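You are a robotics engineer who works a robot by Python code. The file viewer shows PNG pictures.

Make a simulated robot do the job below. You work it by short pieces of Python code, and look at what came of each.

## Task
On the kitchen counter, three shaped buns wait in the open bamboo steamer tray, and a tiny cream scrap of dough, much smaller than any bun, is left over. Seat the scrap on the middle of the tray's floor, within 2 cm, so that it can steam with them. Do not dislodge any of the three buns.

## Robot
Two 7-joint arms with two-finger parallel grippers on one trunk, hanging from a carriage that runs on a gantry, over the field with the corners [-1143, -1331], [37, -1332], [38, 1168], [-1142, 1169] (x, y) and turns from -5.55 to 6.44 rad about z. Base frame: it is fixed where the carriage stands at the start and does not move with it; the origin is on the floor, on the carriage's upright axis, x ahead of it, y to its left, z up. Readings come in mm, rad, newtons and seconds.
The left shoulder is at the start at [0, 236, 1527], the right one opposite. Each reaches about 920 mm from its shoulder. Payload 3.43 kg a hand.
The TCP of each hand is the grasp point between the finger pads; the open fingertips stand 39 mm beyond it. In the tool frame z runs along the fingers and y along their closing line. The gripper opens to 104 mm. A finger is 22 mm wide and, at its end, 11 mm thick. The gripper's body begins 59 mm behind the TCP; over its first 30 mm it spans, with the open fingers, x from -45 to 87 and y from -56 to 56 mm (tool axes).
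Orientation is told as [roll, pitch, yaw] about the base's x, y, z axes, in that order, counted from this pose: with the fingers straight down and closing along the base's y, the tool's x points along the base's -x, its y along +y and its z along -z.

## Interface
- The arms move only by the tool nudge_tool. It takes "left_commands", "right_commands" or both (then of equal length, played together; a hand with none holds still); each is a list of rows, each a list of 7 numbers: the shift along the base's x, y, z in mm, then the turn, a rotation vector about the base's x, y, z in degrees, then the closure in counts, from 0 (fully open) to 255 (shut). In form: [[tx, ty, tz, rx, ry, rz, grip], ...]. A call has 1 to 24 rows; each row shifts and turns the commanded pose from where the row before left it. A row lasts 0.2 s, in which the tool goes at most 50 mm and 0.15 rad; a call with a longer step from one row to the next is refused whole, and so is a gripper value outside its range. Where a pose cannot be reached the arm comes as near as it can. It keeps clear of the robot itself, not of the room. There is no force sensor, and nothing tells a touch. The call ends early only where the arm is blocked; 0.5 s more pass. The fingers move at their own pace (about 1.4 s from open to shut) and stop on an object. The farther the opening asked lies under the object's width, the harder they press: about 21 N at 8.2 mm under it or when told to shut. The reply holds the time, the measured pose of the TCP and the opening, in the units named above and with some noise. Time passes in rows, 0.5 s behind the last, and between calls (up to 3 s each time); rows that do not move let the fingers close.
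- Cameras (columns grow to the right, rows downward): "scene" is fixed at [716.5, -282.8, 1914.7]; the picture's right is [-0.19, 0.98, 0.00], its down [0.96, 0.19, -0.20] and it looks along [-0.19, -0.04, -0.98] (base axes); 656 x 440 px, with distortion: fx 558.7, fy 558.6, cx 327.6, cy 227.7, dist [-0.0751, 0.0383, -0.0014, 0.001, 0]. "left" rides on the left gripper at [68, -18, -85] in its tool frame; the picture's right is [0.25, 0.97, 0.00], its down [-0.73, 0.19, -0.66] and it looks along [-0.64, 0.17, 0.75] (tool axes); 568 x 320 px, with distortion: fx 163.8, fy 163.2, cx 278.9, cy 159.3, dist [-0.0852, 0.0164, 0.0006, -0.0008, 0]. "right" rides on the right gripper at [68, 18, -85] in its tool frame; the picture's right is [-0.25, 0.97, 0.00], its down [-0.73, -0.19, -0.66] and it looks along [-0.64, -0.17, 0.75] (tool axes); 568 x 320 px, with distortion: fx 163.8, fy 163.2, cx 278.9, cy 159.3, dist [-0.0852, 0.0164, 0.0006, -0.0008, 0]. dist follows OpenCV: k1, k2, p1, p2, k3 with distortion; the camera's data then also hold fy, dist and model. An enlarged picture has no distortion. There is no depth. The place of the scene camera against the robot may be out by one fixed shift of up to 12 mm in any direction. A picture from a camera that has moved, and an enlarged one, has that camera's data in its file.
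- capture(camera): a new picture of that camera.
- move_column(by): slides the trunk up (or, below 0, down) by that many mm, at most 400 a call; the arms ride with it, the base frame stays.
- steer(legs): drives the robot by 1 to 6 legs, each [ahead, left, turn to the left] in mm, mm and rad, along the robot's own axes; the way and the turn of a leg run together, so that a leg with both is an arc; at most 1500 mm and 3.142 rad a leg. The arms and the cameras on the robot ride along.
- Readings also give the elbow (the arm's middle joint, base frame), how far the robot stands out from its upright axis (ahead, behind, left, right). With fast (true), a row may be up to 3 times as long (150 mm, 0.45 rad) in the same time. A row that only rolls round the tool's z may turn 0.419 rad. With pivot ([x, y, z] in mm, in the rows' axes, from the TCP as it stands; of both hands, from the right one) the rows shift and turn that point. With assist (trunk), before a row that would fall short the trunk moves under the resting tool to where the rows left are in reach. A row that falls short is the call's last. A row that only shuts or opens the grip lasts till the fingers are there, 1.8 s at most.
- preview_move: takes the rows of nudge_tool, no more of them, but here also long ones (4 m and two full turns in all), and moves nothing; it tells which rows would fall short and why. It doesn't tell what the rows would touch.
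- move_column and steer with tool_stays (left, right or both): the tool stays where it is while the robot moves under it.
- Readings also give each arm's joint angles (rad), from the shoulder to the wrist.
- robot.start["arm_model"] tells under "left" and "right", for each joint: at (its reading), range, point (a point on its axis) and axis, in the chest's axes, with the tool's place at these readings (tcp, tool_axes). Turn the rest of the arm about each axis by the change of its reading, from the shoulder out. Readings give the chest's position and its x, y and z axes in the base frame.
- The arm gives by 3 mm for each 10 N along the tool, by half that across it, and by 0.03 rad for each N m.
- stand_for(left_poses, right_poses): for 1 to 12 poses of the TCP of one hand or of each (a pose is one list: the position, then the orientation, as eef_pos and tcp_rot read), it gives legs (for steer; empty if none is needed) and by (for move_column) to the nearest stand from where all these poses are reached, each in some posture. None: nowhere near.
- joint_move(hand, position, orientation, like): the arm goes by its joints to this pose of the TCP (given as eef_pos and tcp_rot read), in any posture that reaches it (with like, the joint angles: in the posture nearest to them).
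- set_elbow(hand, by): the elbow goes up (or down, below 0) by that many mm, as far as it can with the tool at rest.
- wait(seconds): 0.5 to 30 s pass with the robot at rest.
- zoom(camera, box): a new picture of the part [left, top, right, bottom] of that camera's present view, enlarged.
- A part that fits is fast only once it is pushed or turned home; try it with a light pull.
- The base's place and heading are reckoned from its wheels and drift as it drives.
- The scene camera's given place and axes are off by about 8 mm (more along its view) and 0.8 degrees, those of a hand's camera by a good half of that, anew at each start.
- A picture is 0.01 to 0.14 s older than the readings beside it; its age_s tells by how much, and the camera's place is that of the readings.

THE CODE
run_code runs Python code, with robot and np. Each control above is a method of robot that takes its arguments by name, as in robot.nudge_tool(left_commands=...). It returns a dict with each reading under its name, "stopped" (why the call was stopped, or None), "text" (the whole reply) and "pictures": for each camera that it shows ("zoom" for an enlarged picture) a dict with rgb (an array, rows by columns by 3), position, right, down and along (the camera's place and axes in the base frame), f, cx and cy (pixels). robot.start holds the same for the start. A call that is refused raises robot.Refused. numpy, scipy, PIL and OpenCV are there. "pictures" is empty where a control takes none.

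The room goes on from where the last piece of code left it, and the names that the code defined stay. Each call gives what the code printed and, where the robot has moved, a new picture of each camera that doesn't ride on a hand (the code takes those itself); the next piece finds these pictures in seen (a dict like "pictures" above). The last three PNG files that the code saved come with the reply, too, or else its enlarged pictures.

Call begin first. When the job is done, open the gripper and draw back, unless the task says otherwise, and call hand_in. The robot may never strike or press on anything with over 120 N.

Request:
begin()

```text
The code runs in /workdir/runs/start0.
time_s: 0.0
left_eef_pos: [549.2, -30.6, 1290.5]
left_tcp_rot: [-0.002, 0.001, 0.001]
left_finger_gap: 104.0
left_joint angles: [-0.452, 0.651, 0.468, 0.942, 1.848, 2.861, 2.3]
left_elbow: [237.1, 123.1, 1360.2]
right_eef_pos: [346.3, -326.3, 1265.6]
right_tcp_rot: [-0.002, -0.004, -0.001]
right_finger_gap: 103.7
right_joint angles: [0.258, -0.922, 1.66, 1.326, 1.847, 2.861, 1.588]
right_elbow: [6.8, -239.7, 1336.4]
trunk travel left (down, up): [-540.0, 100.0]
robot x, y, heading: [-0.9, -0.0, -0.004]
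stands out: [612.0, 209.0, 331.0, 393.0]
chest position: [0.9, -0.6, 1527.1]
chest axes: [[1.0, 0.0, 0.0], [0.0, 1.0, 0.0], [0.0, 0.0, 1.0]]
at 0 s; pictures: scene
```

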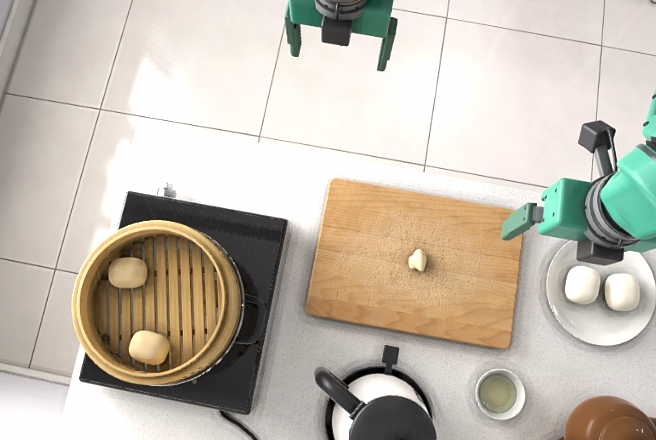

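```python
from PIL import Image
import cv2
print(robot.start.keys())
print(robot.start['arm_model'])
def save(p,name,scale=1):
    im=Image.fromarray(np.asarray(p['rgb']).astype(np.uint8))
    if scale!=1: im=im.resize((int(im.width*scale),int(im.height*scale)),Image.LANCZOS)
    im.save(name)
def meta(p): return {k:v for k,v in p.items() if k!='rgb'}
z1=robot.zoom(camera='scene',box=[50,195,290,405])['pictures']['zoom']
z2=robot.zoom(camera='scene',box=[380,225,455,295])['pictures']['zoom']
print(meta(z1),z1['rgb'].shape);print(meta(z2),z2['rgb'].shape)
print(meta(robot.start['pictures']['scene']))
save(z1,'a.png');save(z2,'b.png')
l=robot.capture(camera='left')['pictures']['left'];r=robot.capture(camera='right')['pictures']['right']
print(meta(l));print(meta(r))
Image.fromarray(np.vstack([l['rgb'],r['rgb']])).resize((1136,1280),Image.LANCZOS).save('c.png')
```

```text
dict_keys(['stopped', 'text', 'time_s', 'left_eef_pos', 'left_tcp_rot', 'left_finger_gap', 'left_joint angles', 'left_elbow', 'right_eef_pos', 'right_tcp_rot', 'right_finger_gap', 'right_joint angles', 'right_elbow', 'trunk travel left (down, up)', 'robot x, y, heading', 'stands out', 'chest position', 'chest axes', 'pictures', 'arm_model'])
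{'left': {'at': [-0.45274, 0.65101, 0.4681, 0.9423, 1.84778, 2.8599, 2.29999], 'range': [[-1.8675, 1.8675], [-1.15192, 2.16421], [-0.45379, 1.65806], [0.03491, 2.56563], [-2.86234, 2.86234], [-2.86234, 2.86234], [-3.00197, 3.00197]], 'point': [[0.0, 235.9, 102.8], [0.0, 235.9, 0.0], [88.1, 193.1, -128.6], [233.7, 122.3, -165.5], [345.1, 68.0, -141.8], [548.3, -30.8, -21.2], [548.3, -30.8, -91.2]], 'axis': [[0.0, 0.0, 1.0], [-0.4374, -0.8993, 0.0], [-0.4374, -0.8993, 0.0], [-0.4374, -0.8993, 0.0], [-0.7933, 0.3858, -0.471], [-0.646, 0.5775, 0.4992], [-0.0006, 0.001, 1.0]], 'slides': [False, False, False, False, False, False, False], 'tcp': [548.4, -31.0, -235.7], 'tool_axes': [[-1.0, 0.0, -0.0006], [0.0, 1.0, -0.001], [0.0006, -0.001, -1.0]]}, 'right': {'at': [0.25831, -0.92223, 1.65998, 1.3261, 1.84708, 2.8599, 1.5886], 'range': [[-1.8675, 1.8675], [-1.15192, 2.16421], [-0.45379, 1.65806], [0.03491, 2.56563], [-2.86234, 2.86234], [-2.86234, 2.86234], [-3.00197, 3.00197]], 'point': [[0.0, -235.9, 102.8], [0.0, -235.9, 0.0], [-124.6, -203.0, -97.7], [7.4, -237.9, -192.1], [127.2, -269.5, -168.1], [345.3, -327.2, -46.8], [345.6, -327.2, -116.8]], 'axis': [[0.0, 0.0, -1.0], [-0.2555, -0.9668, 0.0], [-0.2555, -0.9668, 0.0], [-0.2555, -0.9668, 0.0], [0.8516, -0.2251, 0.4734], [0.8676, 0.015, -0.4971], [0.0036, -0.0009, -1.0]], 'slides': [False, False, False, False, False, False, False], 'tcp': [346.1, -327.4, -261.3], 'tool_axes': [[-1.0, 0.0001, -0.0036], [0.0001, 1.0, -0.0009], [0.0036, -0.0009, -1.0]]}}
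{'position': array([ 716.5, -282.8, 1914.7]), 'right': array([-0.1893,  0.9819,  0.    ]), 'down': array([ 0.9627,  0.1856, -0.1968]), 'along': array([-0.1932, -0.0372, -0.9804]), 'f': 1152.5, 'cx': 660.3, 'cy': 68.2, 'age_s': 0.096} (444, 656, 3)
{'position': array([ 716.5, -282.8, 1914.7]), 'right': array([-0.1893,  0.9819,  0.    ]), 'down': array([ 0.9627,  0.1856, -0.1968]), 'along': array([-0.1932, -0.0372, -0.9804]), 'f': 3520.5, 'cx': -240.2, 'cy': 17.1, 'age_s': 0.096} (444, 656, 3)
{'position': array([ 716.5, -282.8, 1914.7]), 'right': array([-0.1893,  0.9819,  0.    ]), 'down': array([ 0.9627,  0.1856, -0.1968]), 'along': array([-0.1932, -0.0372, -0.9804]), 'f': 558.7, 'cx': 327.6, 'cy': 227.7, 'fy': 558.6, 'dist': array([-0.0751,  0.0383, -0.0014,  0.001 ,  0.    ]), 'model': 'radial', 'age_s': 0.096}
{'position': array([ 481. ,  -48.3, 1374.8]), 'right': array([-0.2531,  0.9674, -0.0021]), 'down': array([0.7295, 0.1924, 0.6564]), 'along': array([ 0.6353,  0.1647, -0.7544]), 'f': 163.8, 'cx': 278.9, 'cy': 159.3, 'fy': 163.2, 'dist': array([-0.0852,  0.0164,  0.0006, -0.0008,  0.    ]), 'model': 'radial', 'age_s': 0.021}
{'position': array([ 278.8, -309.4, 1350.5]), 'right': array([ 2.519e-01,  9.678e-01, -6.000e-04]), 'down': array([ 0.7274, -0.1888,  0.6597]), 'along': array([ 0.6383, -0.1666, -0.7515]), 'f': 163.8, 'cx': 278.9, 'cy': 159.3, 'fy': 163.2, 'dist': array([-0.0852,  0.0164,  0.0006, -0.0008,  0.    ]), 'model': 'radial', 'age_s': 0.044}
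at 0 s; pictures: a.png, b.png, c.png
```

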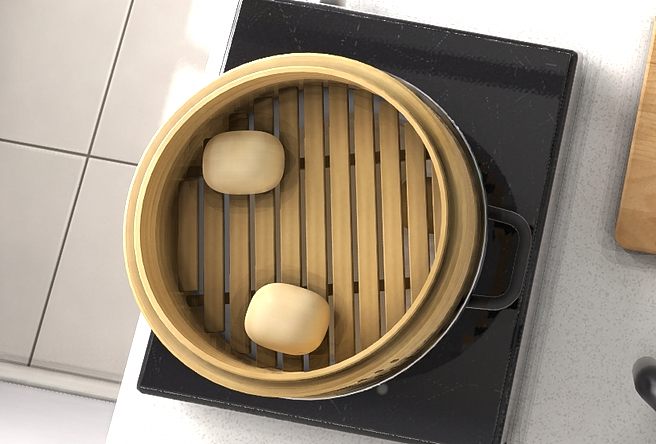

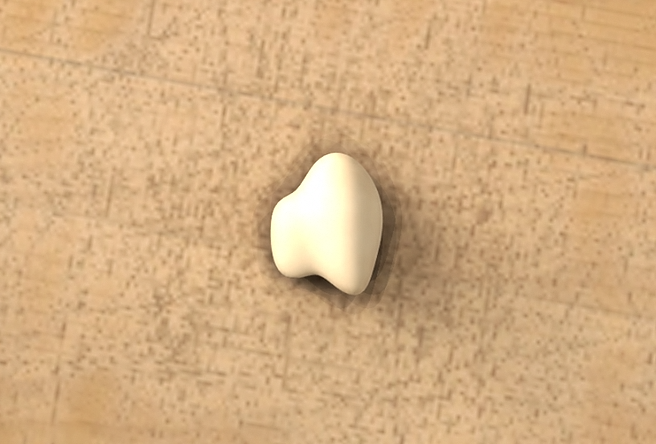

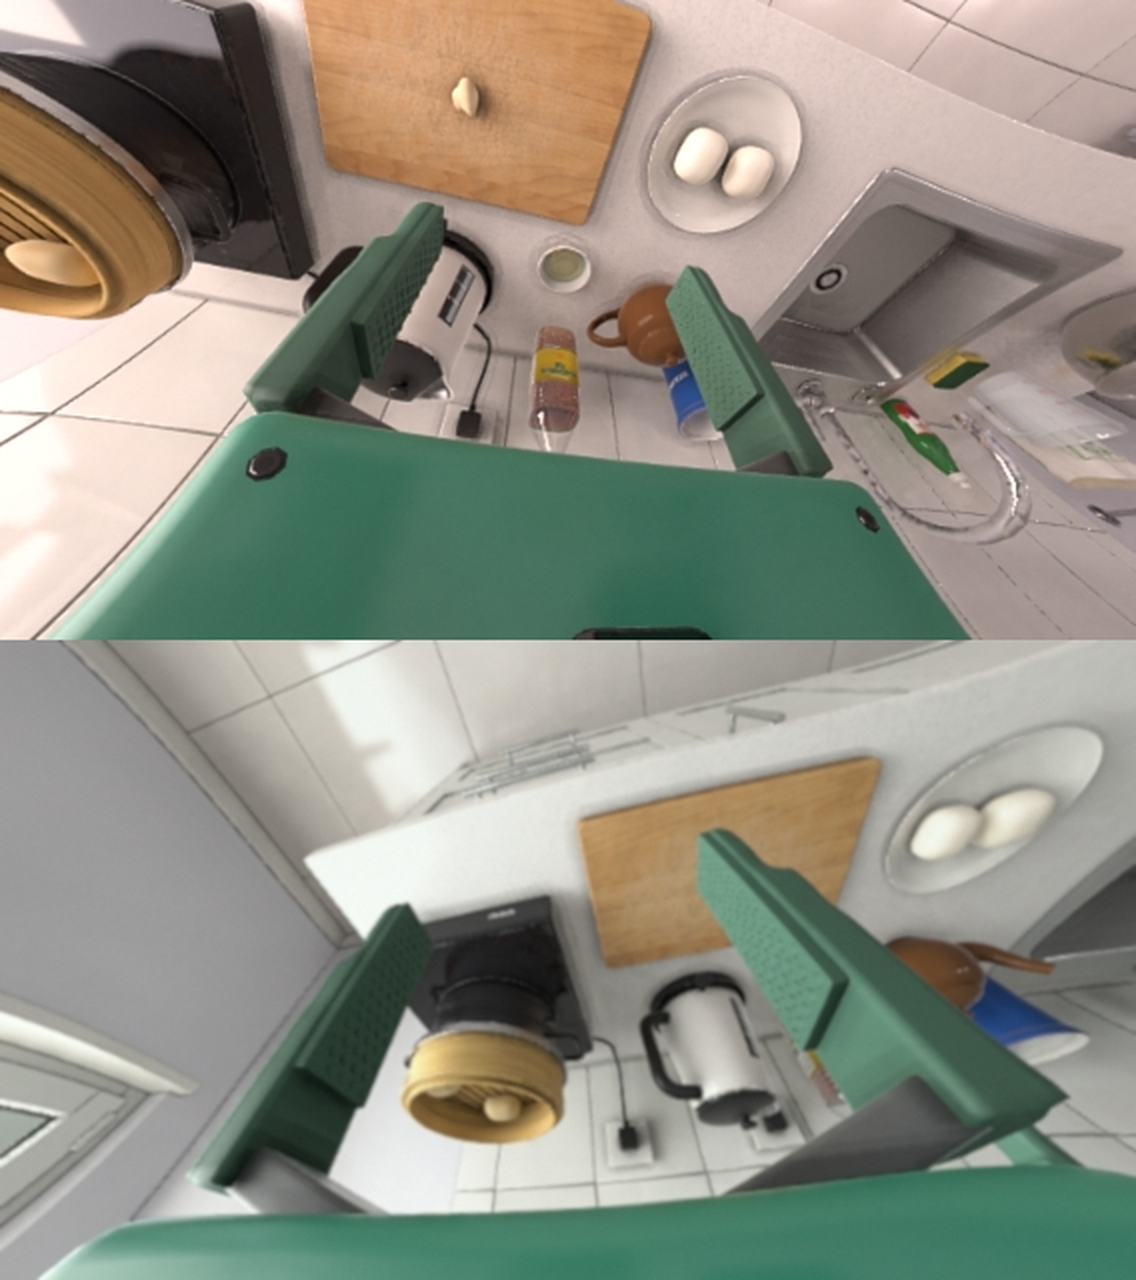

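```python
def ray(p,u,v):
    fx=p['f'];fy=p.get('fy',fx)
    if 'dist' in p:
        K=np.array([[fx,0,p['cx']],[0,fy,p['cy']],[0,0,1.]])
        x,y=cv2.undistortPointsIter(np.array([[[u,v]]],float),K,np.array(p['dist'],float),None,None,(3,100,1e-9))[0,0]
    else: x=(u-p['cx'])/fx;y=(v-p['cy'])/fy
    d=x*np.array(p['right'])+y*np.array(p['down'])+np.array(p['along'])
    return np.array(p['position'],float),d/np.linalg.norm(d)
def tri(rays):
    A=np.zeros((3,3));b=np.zeros(3)
    for o,d in rays:
        M=np.eye(3)-np.outer(d,d);A+=M;b+=M@o
    X=np.linalg.solve(A,b)
    return X,[np.linalg.norm(np.cross(X-o,d)) for o,d in rays]
def onz(p,u,v,z):
    o,d=ray(p,u,v);return o+d*(z-o[2])/d[2]
def proj(p,X):
    X=np.atleast_2d(X)-np.array(p['position'])
    c=np.stack([X@p['right'],X@p['down'],X@p['along']],1)
    x=c[:,0]/c[:,2];y=c[:,1]/c[:,2]
    if 'dist' in p:
        k1,k2,p1,p2,k3=p['dist'];r2=x*x+y*y;s=1+k1*r2+k2*r2*r2+k3*r2**3
        x,y=x*s+2*p1*x*y+p2*(r2+2*x*x),y*s+p1*(r2+2*y*y)+2*p2*x*y
    return np.stack([x*p['f']+p['cx'],y*p.get('fy',p['f'])+p['cy']],1)
S=robot.start['pictures']['scene']
print('scrap',tri([ray(z2,330,225),ray(l,232.5,48)]))
print('board corner',tri([ray(S,307,314),ray(l,164,84),ray(r,304,163)]))
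print('board corner',tri([ray(S,509,349),ray(l,293,112)]))
print('board corner',tri([ray(S,333,179),ray(r,289,90)]))
print('bun',tri([ray(z1,287,318),ray(r,250.5,234)]))
print('bun',tri([ray(z1,287,318),ray(l,25,130)]))
```

```text
scrap (array([ 550.10156768, -147.40205142,  915.60660702]), [np.float64(2.4457267628783974), np.float64(2.445726762878364)])
board corner (array([ 679.94044628, -323.91259522,  921.54016186]), [np.float64(2.869283176102042), np.float64(2.502023794654612), np.float64(2.5505423086571746)])
board corner (array([674.69734428,  40.95503098, 912.59010791]), [np.float64(4.811142421692698), np.float64(4.811142421692802)])
board corner (array([ 424.53570423, -324.25405715,  907.00684251]), [np.float64(4.468659792510204), np.float64(4.468659792510365)])
bun (array([ 775.70322867, -532.60767279, 1113.92097465]), [np.float64(3.237855007915571), np.float64(3.2378550079155897)])
bun (array([ 775.98659303, -536.76619371, 1094.71076926]), [np.float64(2.5122984743800965), np.float64(2.5122984743798322)])
at 0 s; pictures: none, as the robot has not moved
```

```python
from scipy.spatial.transform import Rotation as Rot
R0=np.diag([-1.,1,-1])
state={'last':robot.start}
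def toolR(rpy): return Rot.from_euler('xyz',rpy).as_matrix()@R0
def rows_for(d,rv=(0,0,0),grip=0,step=30,astep=6):
    d=np.array(d,float);rv=np.array(rv,float)
    n=int(max(1,np.ceil(np.linalg.norm(d)/step),np.ceil(np.linalg.norm(rv)/astep)))
    return [list(d/n)+list(rv/n)+[grip] for _ in range(n)]
def show(o,hands=('left','right')):
    print('t',o.get('time_s'),'stopped',o['stopped'])
    for h in hands: print(h,o[h+'_eef_pos'],o[h+'_tcp_rot'],o[h+'_finger_gap'],'j',o[h+'_joint angles'],'elb',o[h+'_elbow'])
    print('chest',o['chest position'],o['robot x, y, heading'])
    state['last']=o
rows=rows_for([290,-210,50])
print(robot.preview_move(right_commands=rows)['text'])
print(robot.stand_for(right_poses=[[550,-147,930,0,0,0],[550,-147,1250,0,0,0],[720,-530,1250,0,0,0],[720,-530,1100,0,0,0]])['text'])
```

```text
every row is in reach
legs: [[34.6, -224.9, 0.0], [0.0, 0.0, 1.047]]
by: 0.0
at 0 s; pictures: scene
```

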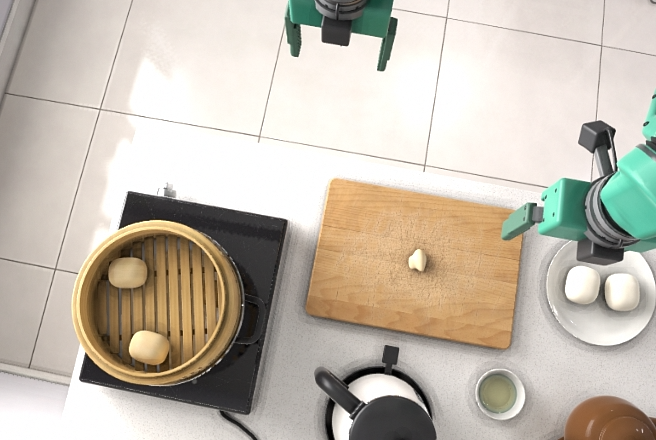

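```python
for P in [[550,-147,930],[550,-147,1000],[550,-147,1250],[650,-530,1300],[720,-530,1250],[720,-530,1100]]:
    print(P,'R',robot.stand_for(right_poses=[P+[0,0,0]])['text'].replace('\n',' '),'| L',robot.stand_for(left_poses=[P+[0,0,0]])['text'].replace('\n',' '))
p0=np.array(robot.start['right_eef_pos'])
def prev(way,hand='right'):
    p=np.array(state['last'][hand+'_eef_pos']);rows=[]
    for w in way:
        rows.append(list(np.array(w[:3])-p)+list(w[3:] if len(w)>3 else [0,0,0])+[0]);p=np.array(w[:3])
    print(robot.preview_move(**{hand+'_commands':rows})['text'])
prev([[550,-200,1250],[550,-147,930]])
prev([[600,-530,1270],[720,-530,1250],[720,-530,1100]])
```

```text
[550, -147, 930] R legs: [[34.6, 0.1, 0.0]] by: -200.0 | L legs: [[34.6, -74.9, 0.0], [0.0, 0.0, -0.262]] by: -300.0
[550, -147, 1000] R legs: [[34.6, 0.1, 0.0]] by: -100.0 | L legs: [[34.6, -74.9, 0.0], [0.0, 0.0, -0.262]] by: -200.0
[550, -147, 1250] R legs: [] by: 0.0 | L legs: [[34.6, -74.9, 0.0], [0.0, 0.0, -0.262]] by: 0.0
[650, -530, 1300] R legs: [[34.6, -74.9, 0.0], [0.0, 0.0, 0.524]] by: 0.0 | L legs: [[34.6, -299.9, 0.0], [0.0, 0.0, -1.047]] by: 0.0
[720, -530, 1250] R legs: [[34.6, -224.9, 0.0], [0.0, 0.0, 0.524]] by: 0.0 | L legs: [[34.6, -374.9, 0.0], [0.0, 0.0, -1.047]] by: 0.0
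[720, -530, 1100] R legs: [[34.6, -149.9, 0.0], [0.0, 0.0, 1.047]] by: -100.0 | L legs: [[34.6, -374.9, 0.0], [0.0, 0.0, -1.047]] by: -100.0
every row is in reach
right hand would fall short: row 2, 3 (row 2: the arm is stretched; short by 81.0 mm and 0.0 rad; no clear posture reaches the last pose from here; with assist the robot looks for a place from which the rows are in reach)
at 0 s; pictures: scene
```

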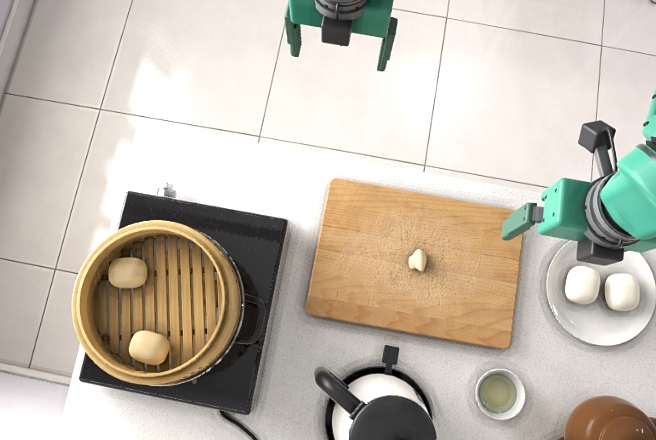

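```python
o=robot.steer(legs=[[33,-225,0],[0,0,0.65]]);show(o)
print(o['text'])
```

```text
t 3.5 stopped None
left [488.6, 84.2, 1291.4] [-0.001, 0.0, 0.649] 104.0 j [-0.452, 0.651, 0.468, 0.942, 1.848, 2.861, 2.3] elb [144.9, 13.6, 1360.9]
right [506.9, -274.9, 1265.1] [-0.002, -0.004, 0.651] 103.7 j [0.258, -0.923, 1.662, 1.325, 1.847, 2.861, 1.588] elb [182.7, -407.5, 1333.1]
chest [32.3, -223.9, 1527.2] [28.1, -223.6, 0.652]
time_s: 3.5
left_eef_pos: [488.6, 84.2, 1291.4]
left_tcp_rot: [-0.001, 0.0, 0.649]
left_finger_gap: 104.0
left_joint angles: [-0.452, 0.651, 0.468, 0.942, 1.848, 2.861, 2.3]
left_elbow: [144.9, 13.6, 1360.9]
right_eef_pos: [506.9, -274.9, 1265.1]
right_tcp_rot: [-0.002, -0.004, 0.651]
right_finger_gap: 103.7
right_joint angles: [0.258, -0.923, 1.662, 1.325, 1.847, 2.861, 1.588]
right_elbow: [182.7, -407.5, 1333.1]
trunk travel left (down, up): [-540.0, 100.0]
robot x, y, heading: [28.1, -223.6, 0.652]
stands out: [612.0, 209.0, 331.0, 393.0]
chest position: [32.3, -223.9, 1527.2]
chest axes: [[0.7963, 0.6049, 0.0], [-0.6049, 0.7963, -0.0001], [0.0, 0.0001, 1.0]]
at 4 s; pictures: scene
```

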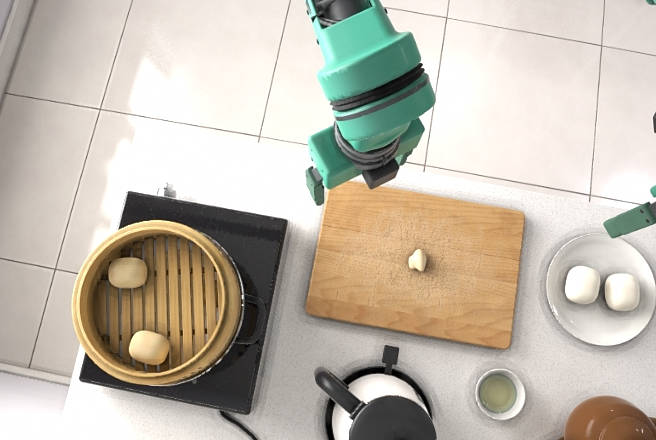

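```python
def plan(hand,P,rpy,grip,step=30,astep=6):
    o=state['last'];p=np.array(o[hand+'_eef_pos']);Rc=Rot.from_euler('xyz',o[hand+'_tcp_rot'])
    rv=(Rot.from_euler('xyz',rpy)*Rc.inv()).as_rotvec(degrees=True)
    return rows_for(np.array(P)-p,rv,grip,step,astep)
def go(hand,P,rpy,grip,step=30,astep=6,check=True):
    rows=plan(hand,P,rpy,grip,step,astep)
    if check:
        t=robot.preview_move(**{hand+'_commands':rows})['text']
        if 'every row is in reach' not in t:
            print('NOT MOVED',t);return None
    o=robot.nudge_tool(**{hand+'_commands':rows});show(o,(hand,));return o
def cap(c): return robot.capture(camera=c)['pictures'][c]
def zm(c,box): return robot.zoom(camera=c,box=box)['pictures']['zoom']
o=go('right',[700,-530,1300],[0,0,0],0)
r1=cap('right');save(r1,'a.png',2);print(meta(r1))
```

```text
NOT MOVED right hand would fall short: row 3 (row 3: joint 3, 6 at its end (1 is at the shoulder); short by 29.0 mm and 0.052 rad; another posture of the arm reaches the last pose; with assist the robot looks for a place from which the rows are in reach)
{'position': array([ 440.3, -302.2, 1352.1]), 'right': array([-0.3837,  0.9235, -0.0012]), 'down': array([0.6942, 0.2892, 0.6592]), 'along': array([ 0.6092,  0.2521, -0.7519]), 'f': 163.8, 'cx': 278.9, 'cy': 159.3, 'fy': 163.2, 'dist': array([-0.0852,  0.0164,  0.0006, -0.0008,  0.    ]), 'model': 'radial', 'age_s': 0.039}
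at 4 s; pictures: scene, a.png
```

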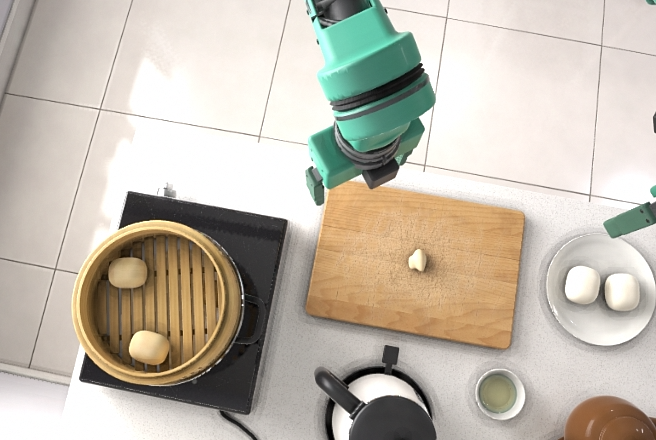

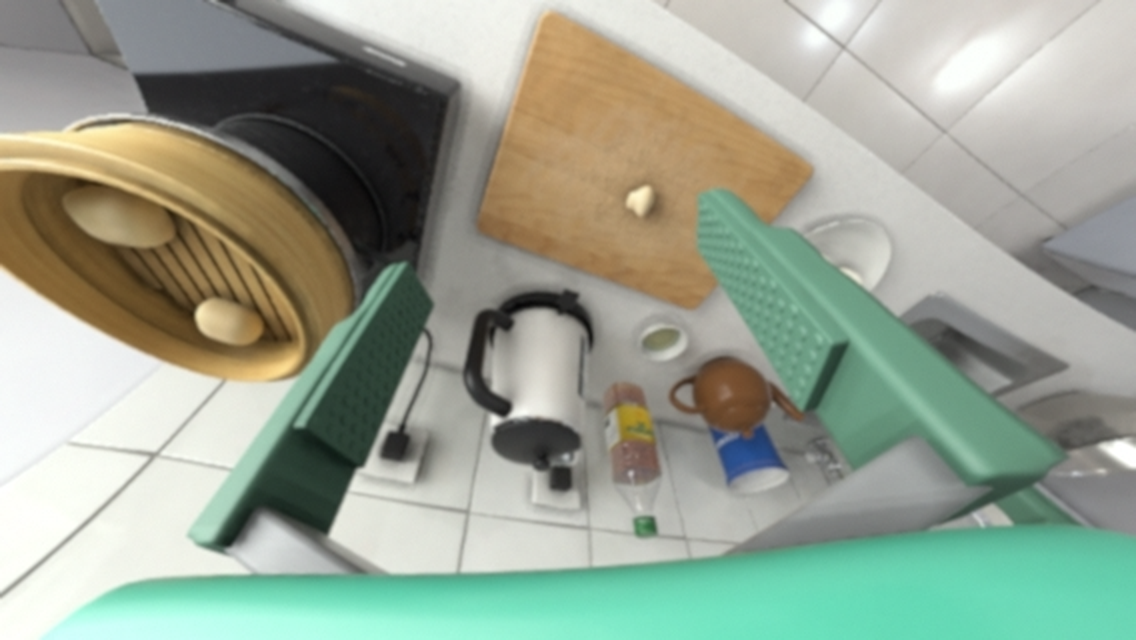

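```python
from scipy.optimize import least_squares
def fit_circle(obs,x0):
    def res(x):
        out=[]
        for p,pts in obs:
            for u,v in pts:
                X=onz(p,u,v,x[2]);out.append(np.hypot(X[0]-x[0],X[1]-x[1])-x[3])
        return out
    s=least_squares(res,x0);return s.x,np.round(s.fun,1)
obs=[(z1,[(124,225),(140,156),(200,84),(290,53),(150,322),(210,378)]),(r1,[(0,133),(50,165.5),(100,186),(130,190.5),(152,183)])]
print(fit_circle(obs,[700,-540,1150,115]))
print('bun',tri([ray(z1,287,318),ray(r1,114.5,161)]),tri([ray(z1,243,162),ray(r1,60,108)]))
print('scrap',tri([ray(z2,330,225),ray(r1,320.5,100),ray(l,232.5,48)]))
for P,rpy in [([700,-530,1265],[0,0,0]),([700,-530,1265],[0,0,0.65]),([690,-530,1280],[0,-0.2,0]),([660,-530,1265],[0,0,0])]:
    print(P,rpy,robot.preview_move(right_commands=plan('right',P,rpy,0))['text'])
```

```text
(array([ 708.98181214, -538.09505773, 1155.87764569,  105.40353829]), array([-3.8, -3.5, -1.3,  1.6,  0. ,  5.9,  4.7,  2.5, -3.9, -3.6,  1.3]))
bun (array([ 773.88251591, -535.78068136, 1112.53121016]), [np.float64(6.426293392475274), np.float64(6.4262933924754275)]) (array([ 673.46328823, -594.87684049, 1110.65770628]), [np.float64(8.843241140880517), np.float64(8.843241140880329)])
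scrap (array([ 549.19109681, -144.473311  ,  929.54883166]), [np.float64(6.524909244851208), np.float64(5.1801284527854845), np.float64(1.77352053342614)])
[700, -530, 1265] [0, 0, 0] every row is in reach
[700, -530, 1265] [0, 0, 0.65] every row is in reach
[690, -530, 1280] [0, -0.2, 0] every row is in reach
[660, -530, 1265] [0, 0, 0] every row is in reach
at 4 s; pictures: scene
```

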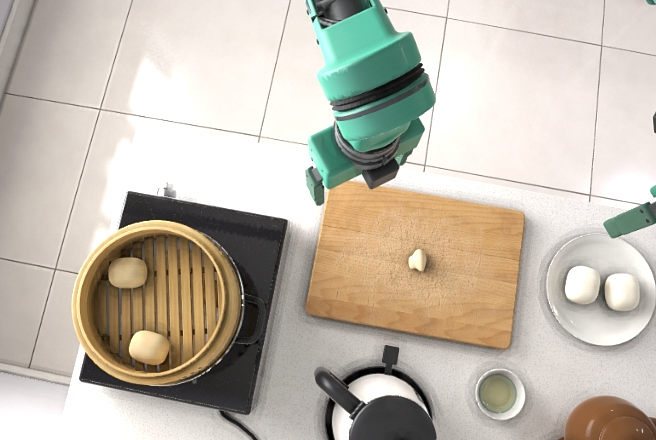

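```python
o=go('right',[710,-540,1268],[0,0,0],0)
r2=cap('right');save(r2,'a.png',2);print(meta(r2))
```

```text
t 6.4 stopped None
right [709.0, -540.7, 1267.7] [0.0, 0.005, -0.001] 103.7 j [0.888, 0.141, 1.183, 0.648, 2.073, 2.604, 1.836] elb [359.6, -456.8, 1370.5]
chest [30.9, -223.4, 1532.8] [28.1, -223.6, 0.652]
{'position': array([ 641.6, -523.8, 1353.4]), 'right': array([ 0.2524,  0.9676, -0.001 ]), 'down': array([ 0.7325, -0.1903,  0.6536]), 'along': array([ 0.6322, -0.1657, -0.7569]), 'f': 163.8, 'cx': 278.9, 'cy': 159.3, 'fy': 163.2, 'dist': array([-0.0852,  0.0164,  0.0006, -0.0008,  0.    ]), 'model': 'radial', 'age_s': 0.05}
at 6 s; pictures: scene, a.png
```

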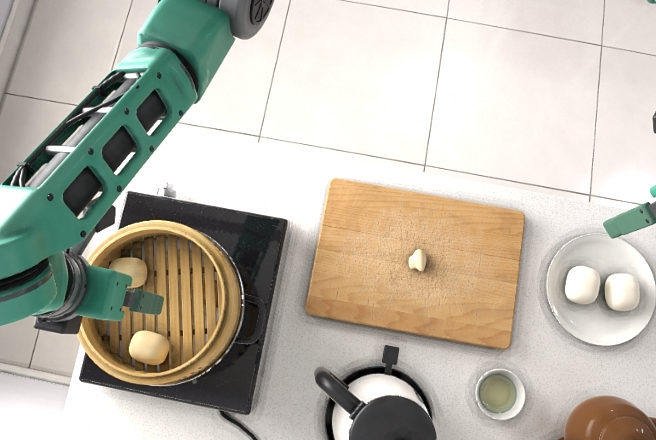

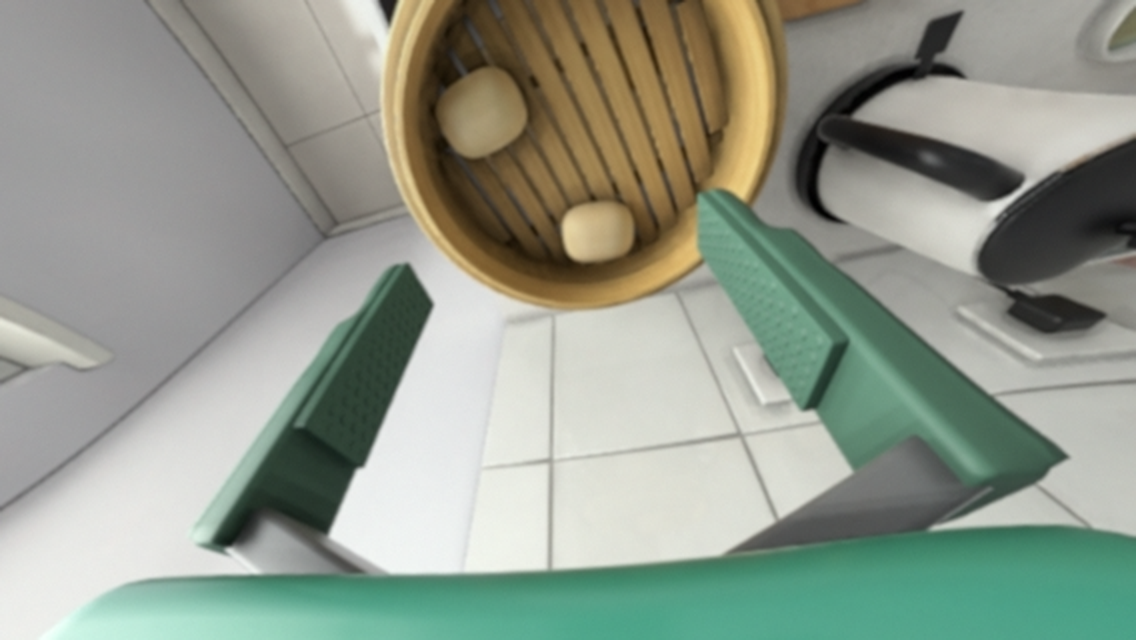

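```python
o=go('right',[650,-540,1268],[0,0,0],0)
r3=cap('right');save(r3,'a.png',2);print(meta(r3))
r3z=zm('right',[180,0,420,200]);save(r3z,'b.png',1.6)
```

```text
t 7.3 stopped None
right [649.7, -541.1, 1267.5] [0.003, -0.006, 0.001] 103.7 j [0.916, -0.204, 1.421, 0.785, 2.03, 2.66, 1.763] elb [303.3, -444.4, 1359.3]
chest [32.4, -224.1, 1537.4] [28.1, -223.6, 0.652]
{'position': array([ 580.7, -522.9, 1351.5]), 'right': array([0.2536, 0.9673, 0.0033]), 'down': array([ 0.7259, -0.1926,  0.6603]), 'along': array([ 0.6394, -0.1649, -0.751 ]), 'f': 163.8, 'cx': 278.9, 'cy': 159.3, 'fy': 163.2, 'dist': array([-0.0852,  0.0164,  0.0006, -0.0008,  0.    ]), 'model': 'radial', 'age_s': 0.05}
at 7 s; pictures: scene, a.png, b.png
```

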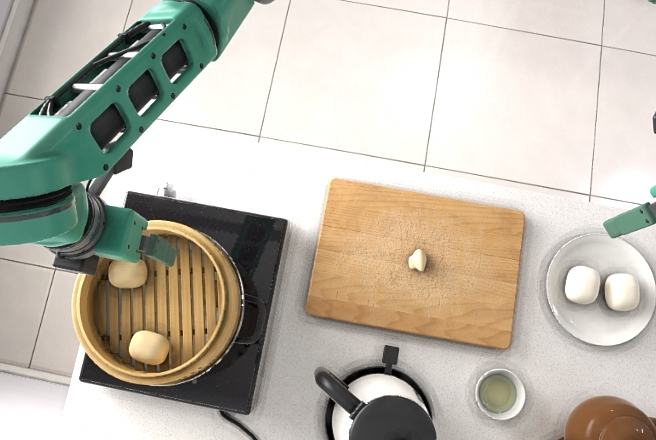

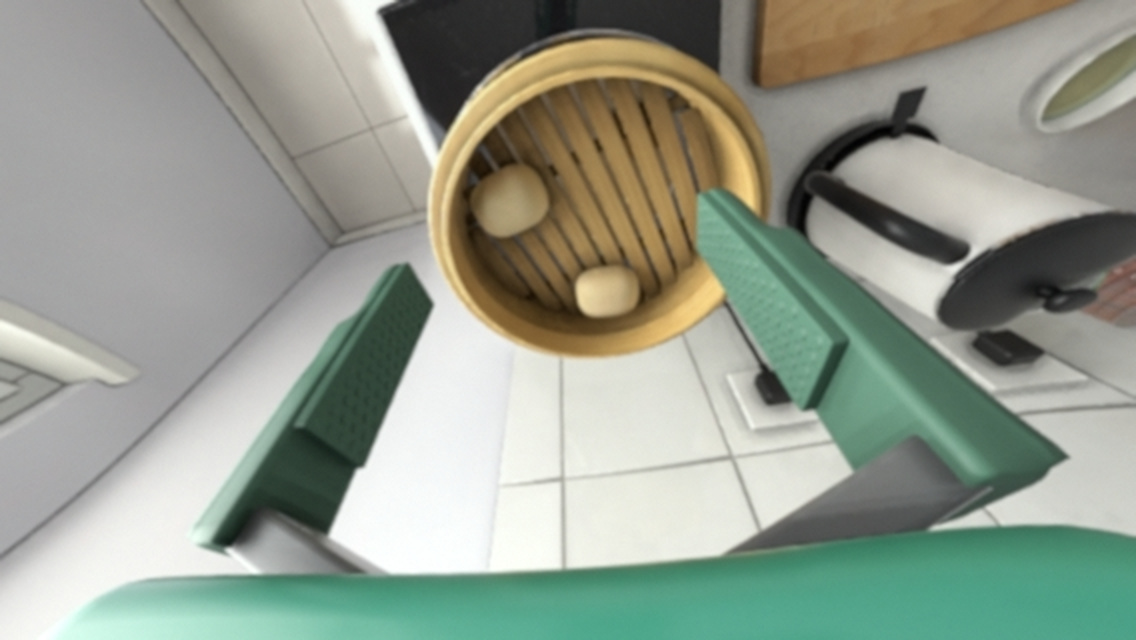

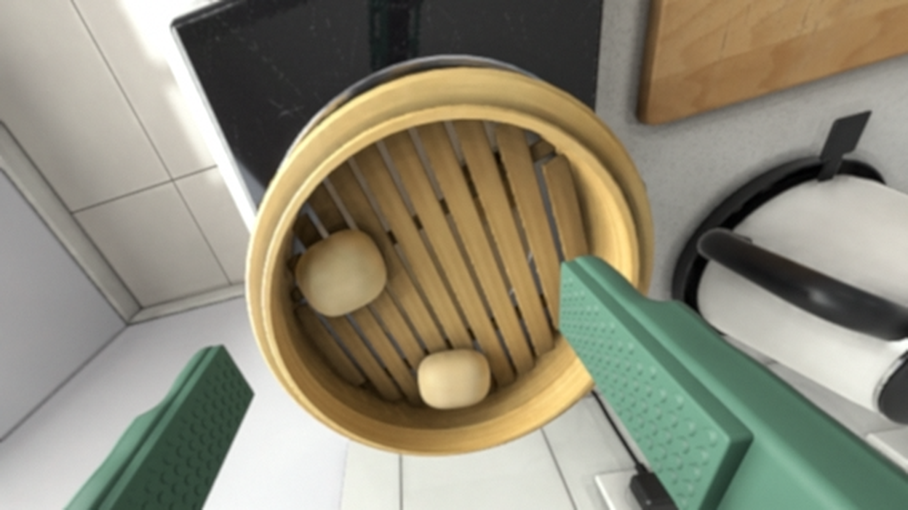

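```python
a=zm('scene',[280,160,656,440]);save(a,'a.png',1.8)
l2=cap('left');save(l2,'b.png',2)
b=zm('scene',[40,110,330,440]);save(b,'c.png',1.8)
```

```text
at 7 s; pictures: a.png, b.png, c.png
```

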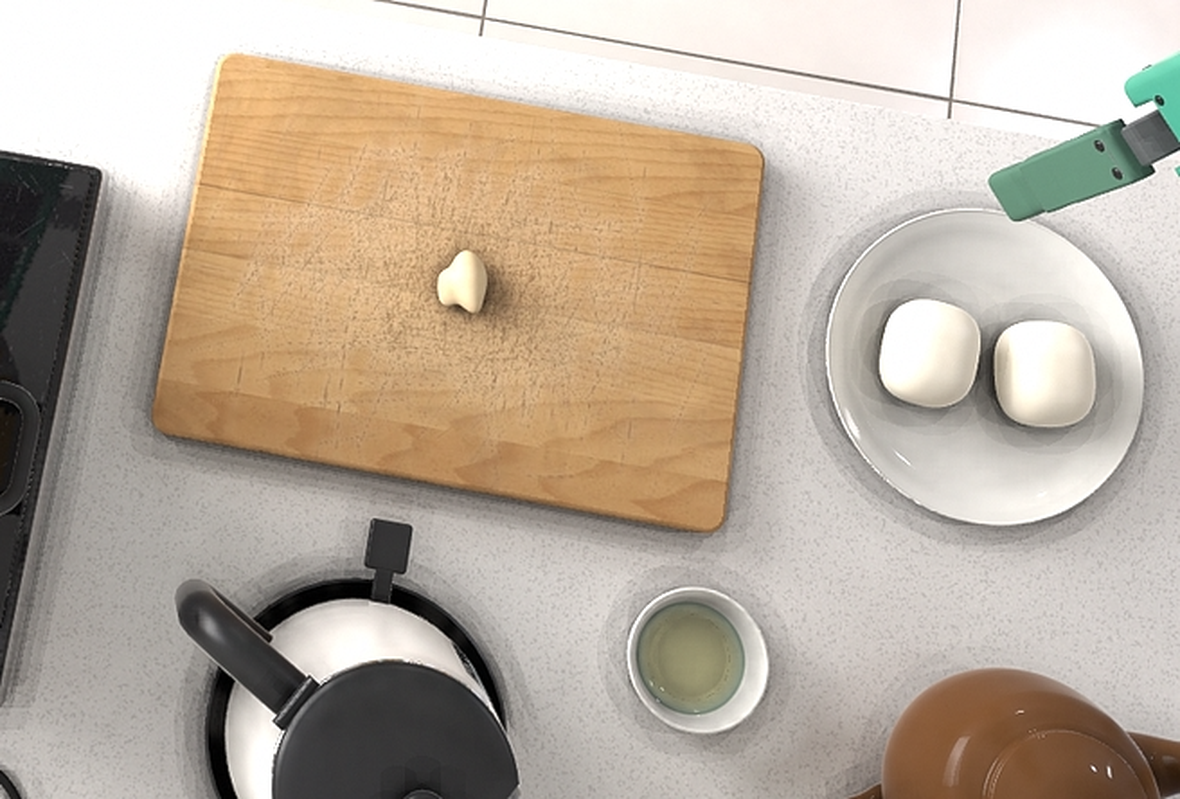

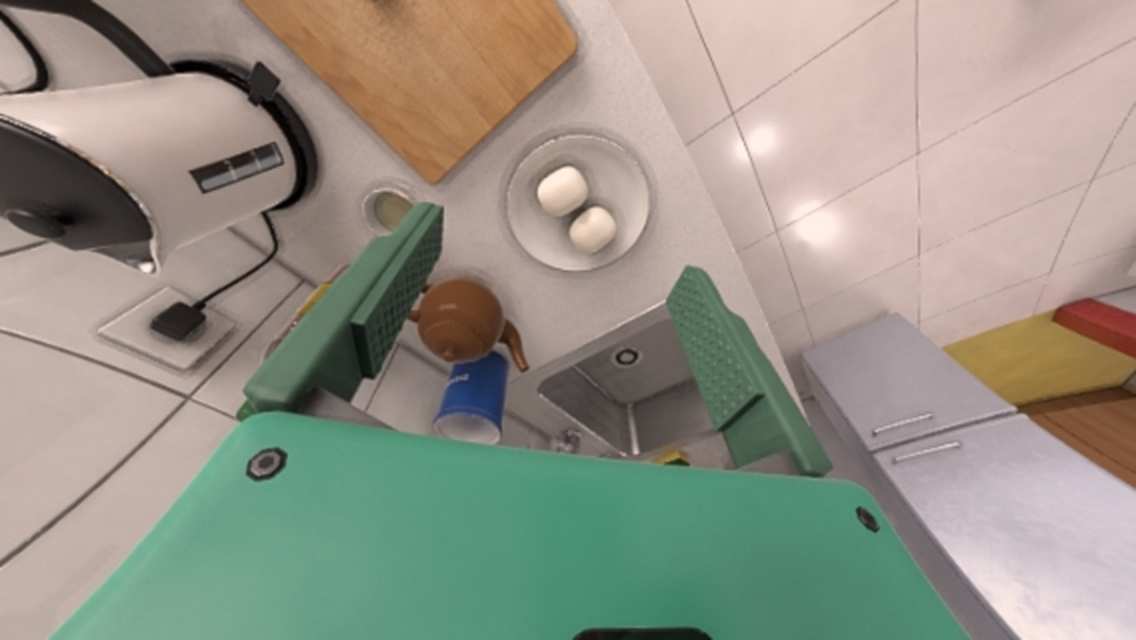

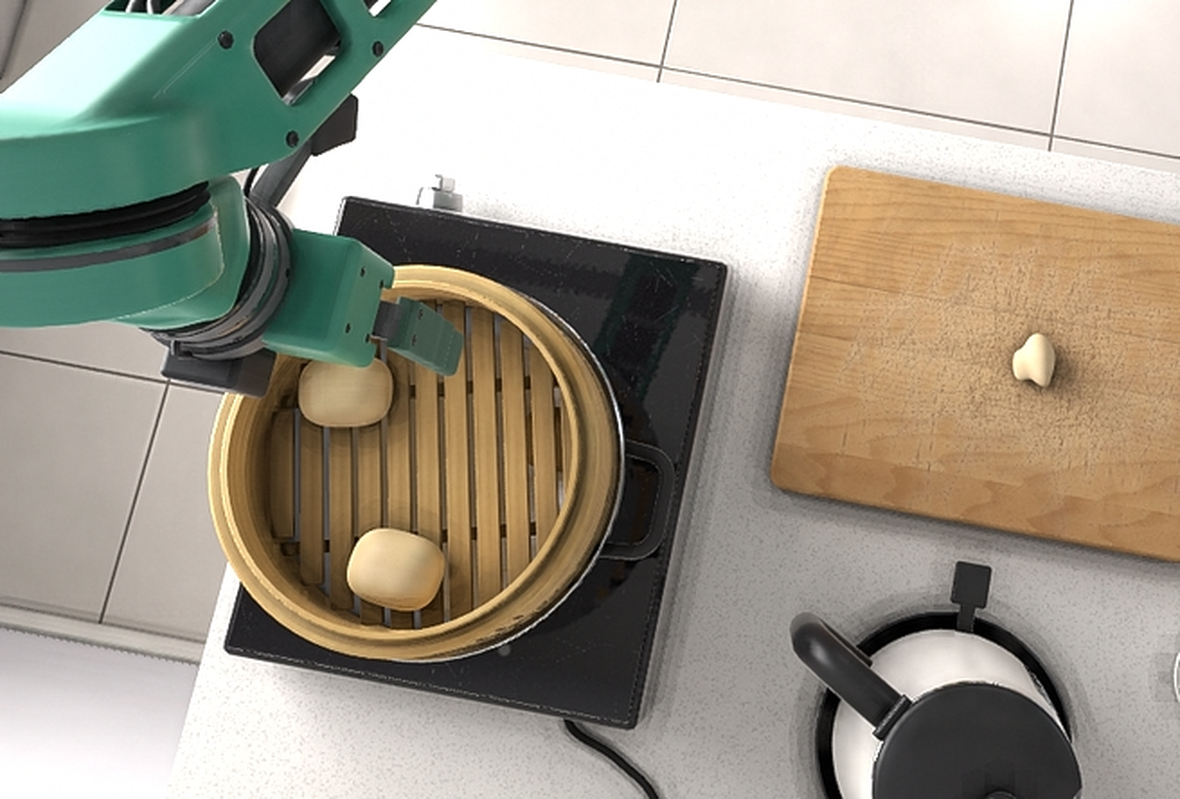

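```python
o=go('right',[660,-610,1262],[0,0,0],0)
r4=cap('right');r4z=zm('right',[220,0,460,190]);save(r4z,'a.png',1.6)
o=go('right',[660,-480,1262],[0,0,0],0)
r5=cap('right');r5z=zm('right',[140,0,380,190]);save(r5z,'b.png',1.6)
print(meta(r4z),meta(r5z))
```

```text
t 8.4 stopped None
right [659.4, -609.8, 1262.0] [-0.002, -0.001, 0.001] 103.7 j [1.037, -0.023, 1.295, 0.698, 2.082, 2.592, 1.696] elb [325.4, -472.2, 1366.2]
chest [32.3, -224.1, 1537.4] [28.1, -223.6, 0.652]
t 9.9 stopped None
right [660.5, -477.1, 1262.7] [-0.004, -0.002, 0.001] 103.7 j [0.78, -0.199, 1.395, 0.815, 2.0, 2.684, 1.873] elb [306.8, -431.3, 1351.5]
chest [32.9, -223.9, 1533.6] [28.1, -223.6, 0.652]
{'position': array([ 591.6, -591.9, 1347.3]), 'right': array([ 0.2527,  0.9675, -0.0011]), 'down': array([ 0.729 , -0.1897,  0.6577]), 'along': array([ 0.6361, -0.167 , -0.7533]), 'f': 243.7, 'cx': 179.2, 'cy': 268.7, 'age_s': 0.049} {'position': array([ 592.3, -459. , 1347.3]), 'right': array([ 0.2529,  0.9675, -0.0045]), 'down': array([ 0.7271, -0.187 ,  0.6605]), 'along': array([ 0.6381, -0.1704, -0.7508]), 'f': 246.7, 'cx': 316.1, 'cy': 269.8, 'age_s': 0.048}
at 10 s; pictures: scene, a.png, b.png
```

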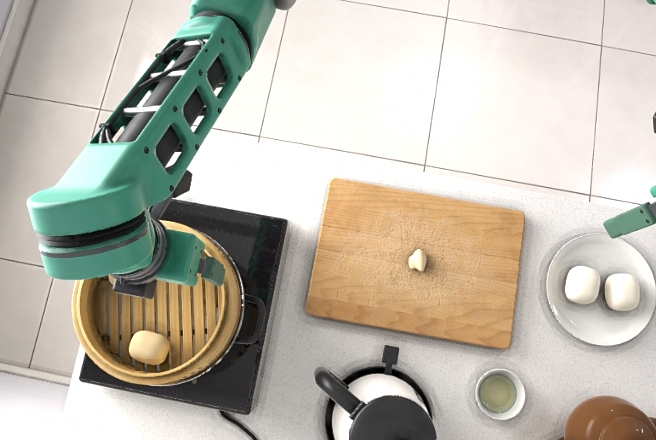

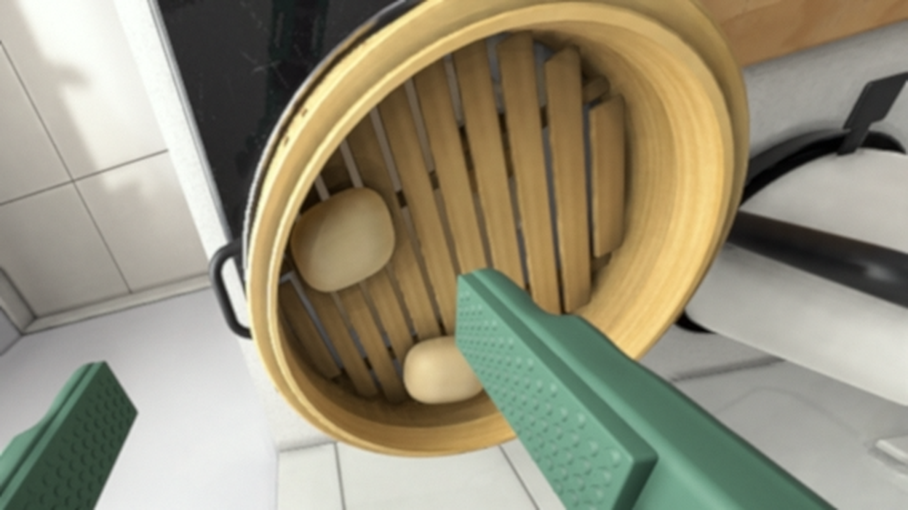

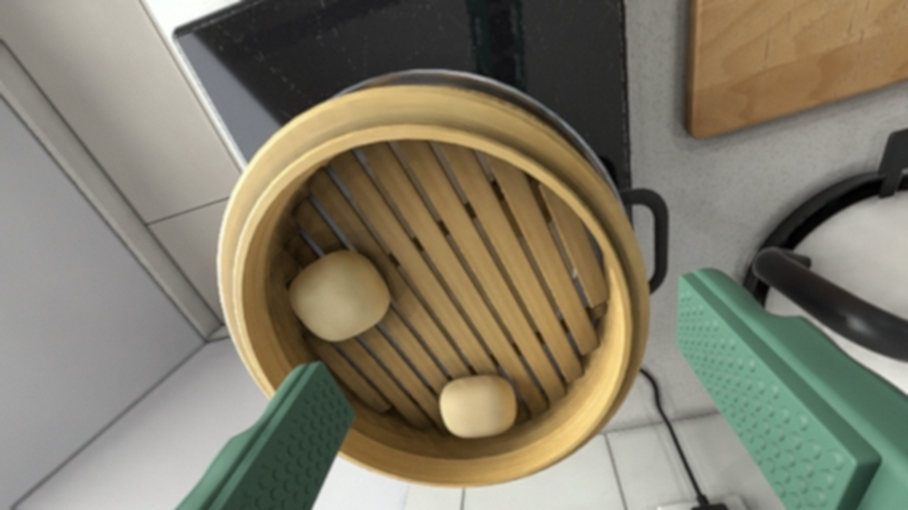

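```python
def ortho(p,z,cx,cy,half=140,res=0.5):
    xs=np.arange(cx-half,cx+half,res);ys=np.arange(cy-half,cy+half,res)
    X,Y=np.meshgrid(xs,ys,indexing='ij')
    uv=proj(p,np.stack([X.ravel(),Y.ravel(),np.full(X.size,z)],1)).reshape(X.shape+(2,)).astype(np.float32)
    return cv2.remap(np.ascontiguousarray(p['rgb']).astype(np.uint8),uv[...,0],uv[...,1],cv2.INTER_LINEAR)
def hp(im):
    g=cv2.cvtColor(im,cv2.COLOR_RGB2GRAY).astype(float);return cv2.GaussianBlur(g,(0,0),1.5)-cv2.GaussianBlur(g,(0,0),10)
for z in range(1070,1112,3):
    A=[hp(ortho(p,z,685,-525,35)) for p in (r3z,r4z,r5z,r2)]
    c=np.corrcoef([x.ravel() for x in A]);print(z,np.round([c[0,1],c[0,2],c[1,2],c[0,3]],2))
# rim inner top edge
obs=[(r3z,[(450,113),(350,160),(560,147),(625,230),(283,250)]),(r4z,[(560,22),(400,90),(300,205),(668,70),(717,170)]),(r5z,[(400,138),(300,180),(243,290),(520,170),(610,260),(620,370)])]
print(fit_circle(obs,[700,-540,1150,105]))
print('bunA',tri([ray(r3z,341/1.6,273/1.6),ray(r4z,343/1.6,239/1.6),ray(r5z,340/1.6,295/1.6)]))
print('bunB',tri([ray(r3z,454/1.6,379/1.6),ray(r5z,478/1.6,406/1.6),ray(r2,299,116)]))
obs=[(p,[(u/1.6,v/1.6) for u,v in pts]) for p,pts in obs]
print(fit_circle(obs,[700,-540,1150,105]))
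```

```text
1070 [-0.24 -0.26  0.61  0.28]
1073 [-0.22 -0.29  0.35  0.35]
1076 [-0.22 -0.34  0.    0.42]
1079 [-0.22 -0.38 -0.24  0.48]
1082 [-0.24 -0.4  -0.31  0.55]
1085 [-0.27 -0.38 -0.3   0.62]
1088 [-0.28 -0.3  -0.28  0.68]
1091 [-0.25 -0.15 -0.26  0.74]
1094 [-0.14  0.08 -0.27  0.79]
1097 [ 0.05  0.36 -0.28  0.84]
1100 [ 0.29  0.63 -0.11  0.89]
1103 [0.52 0.84 0.29 0.92]
1106 [0.66 0.94 0.63 0.95]
1109 [0.66 0.91 0.55 0.96]
(array([ 849.83785657, -526.77898294, 1347.85028436,  266.73671635]), array([ 1.2,  0.8,  0.3, -1.7, -0.7, -0.2, -0.2, -0. ,  0. ,  0.3, -0.3,
       -0.2,  0.1, -0.2,  0. ,  0.7]))
bunA (array([ 657.95282018, -578.20653486, 1120.29606089]), [np.float64(0.47618838414373865), np.float64(0.28840544569071896), np.float64(0.6256369653561161)])
bunB (array([ 757.67085931, -523.32002228, 1119.91615986]), [np.float64(0.10612082157416251), np.float64(1.1522238772335305), np.float64(1.2199605158164806)])
(array([ 694.28369874, -522.74874168, 1160.40504425,   98.3817746 ]), array([ 2.4, -0.7, -0.5,  0.2, -1.3,  0.4, -1.4, -0. , -2.1, -0. ,  1.2,
        0. ,  1.5, -0.3,  0.6, -0. ]))
at 10 s; pictures: none, as the robot has not moved
```

```python
def mark(im,cx,cy,half,res,pts,circ=()):
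    im=im.copy()
    for (x,y) in pts:
        cv2.drawMarker(im,(int((y-cy+half)/res),int((x-cx+half)/res)),(255,0,0),cv2.MARKER_CROSS,14,1)
    for (x,y,r) in circ:
        cv2.circle(im,(int((y-cy+half)/res),int((x-cx+half)/res)),int(r/res),(0,0,255),1)
    return im
C=(694,-523)
row1=np.hstack([mark(ortho(p,1106.5,*C,130,.6),*C,130,.6,[C],[(*C,98),(*C,20)]) for p in (r2,r4z,r5z)])
row2=np.hstack([mark(ortho(p,1160,*C,130,.6),*C,130,.6,[C],[(*C,98)]) for p in (r3z,r4z,r5z)])
Image.fromarray(np.vstack([row1,row2])).save('a.png')
```

```text
at 10 s; pictures: a.png
```

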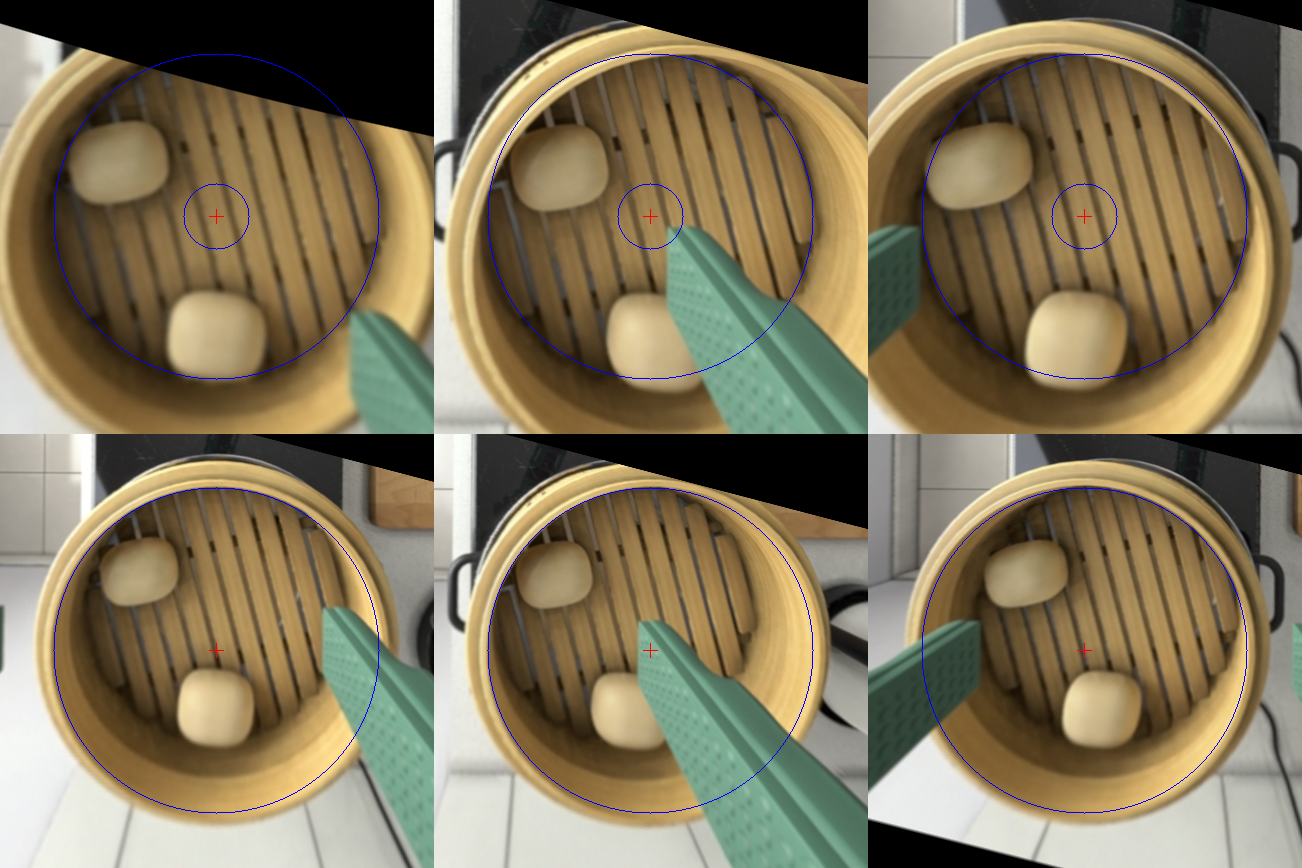

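```python
print(onz(r1,320.5,100,925))
o=go('right',[540,-380,1250],[0,0,0.1],0)
o=go('right',[520,-150,1100],[0,0,0.2],0)
r6=cap('right');save(r6,'a.png',2)
print(proj(r6,[540,-135,925]))
```

```text
[ 548.8299495  -137.55693348  925.        ]
t 11.6 stopped None
right [538.5, -380.1, 1249.4] [0.003, 0.003, 0.095] 103.7 j [0.565, -0.822, 1.527, 1.349, 1.857, 2.854, 1.843] elb [191.1, -410.9, 1323.3]
chest [32.4, -224.6, 1531.7] [28.1, -223.6, 0.652]
t 14.1 stopped None
right [522.0, -150.5, 1098.3] [-0.005, 0.003, 0.201] 103.7 j [0.003, -0.368, 0.93, 1.234, 2.323, 2.262, 2.772] elb [222.0, -375.1, 1268.5]
chest [32.1, -223.9, 1533.6] [28.1, -223.6, 0.652]
[[289.06479472  92.82824199]]
at 14 s; pictures: scene, a.png
```

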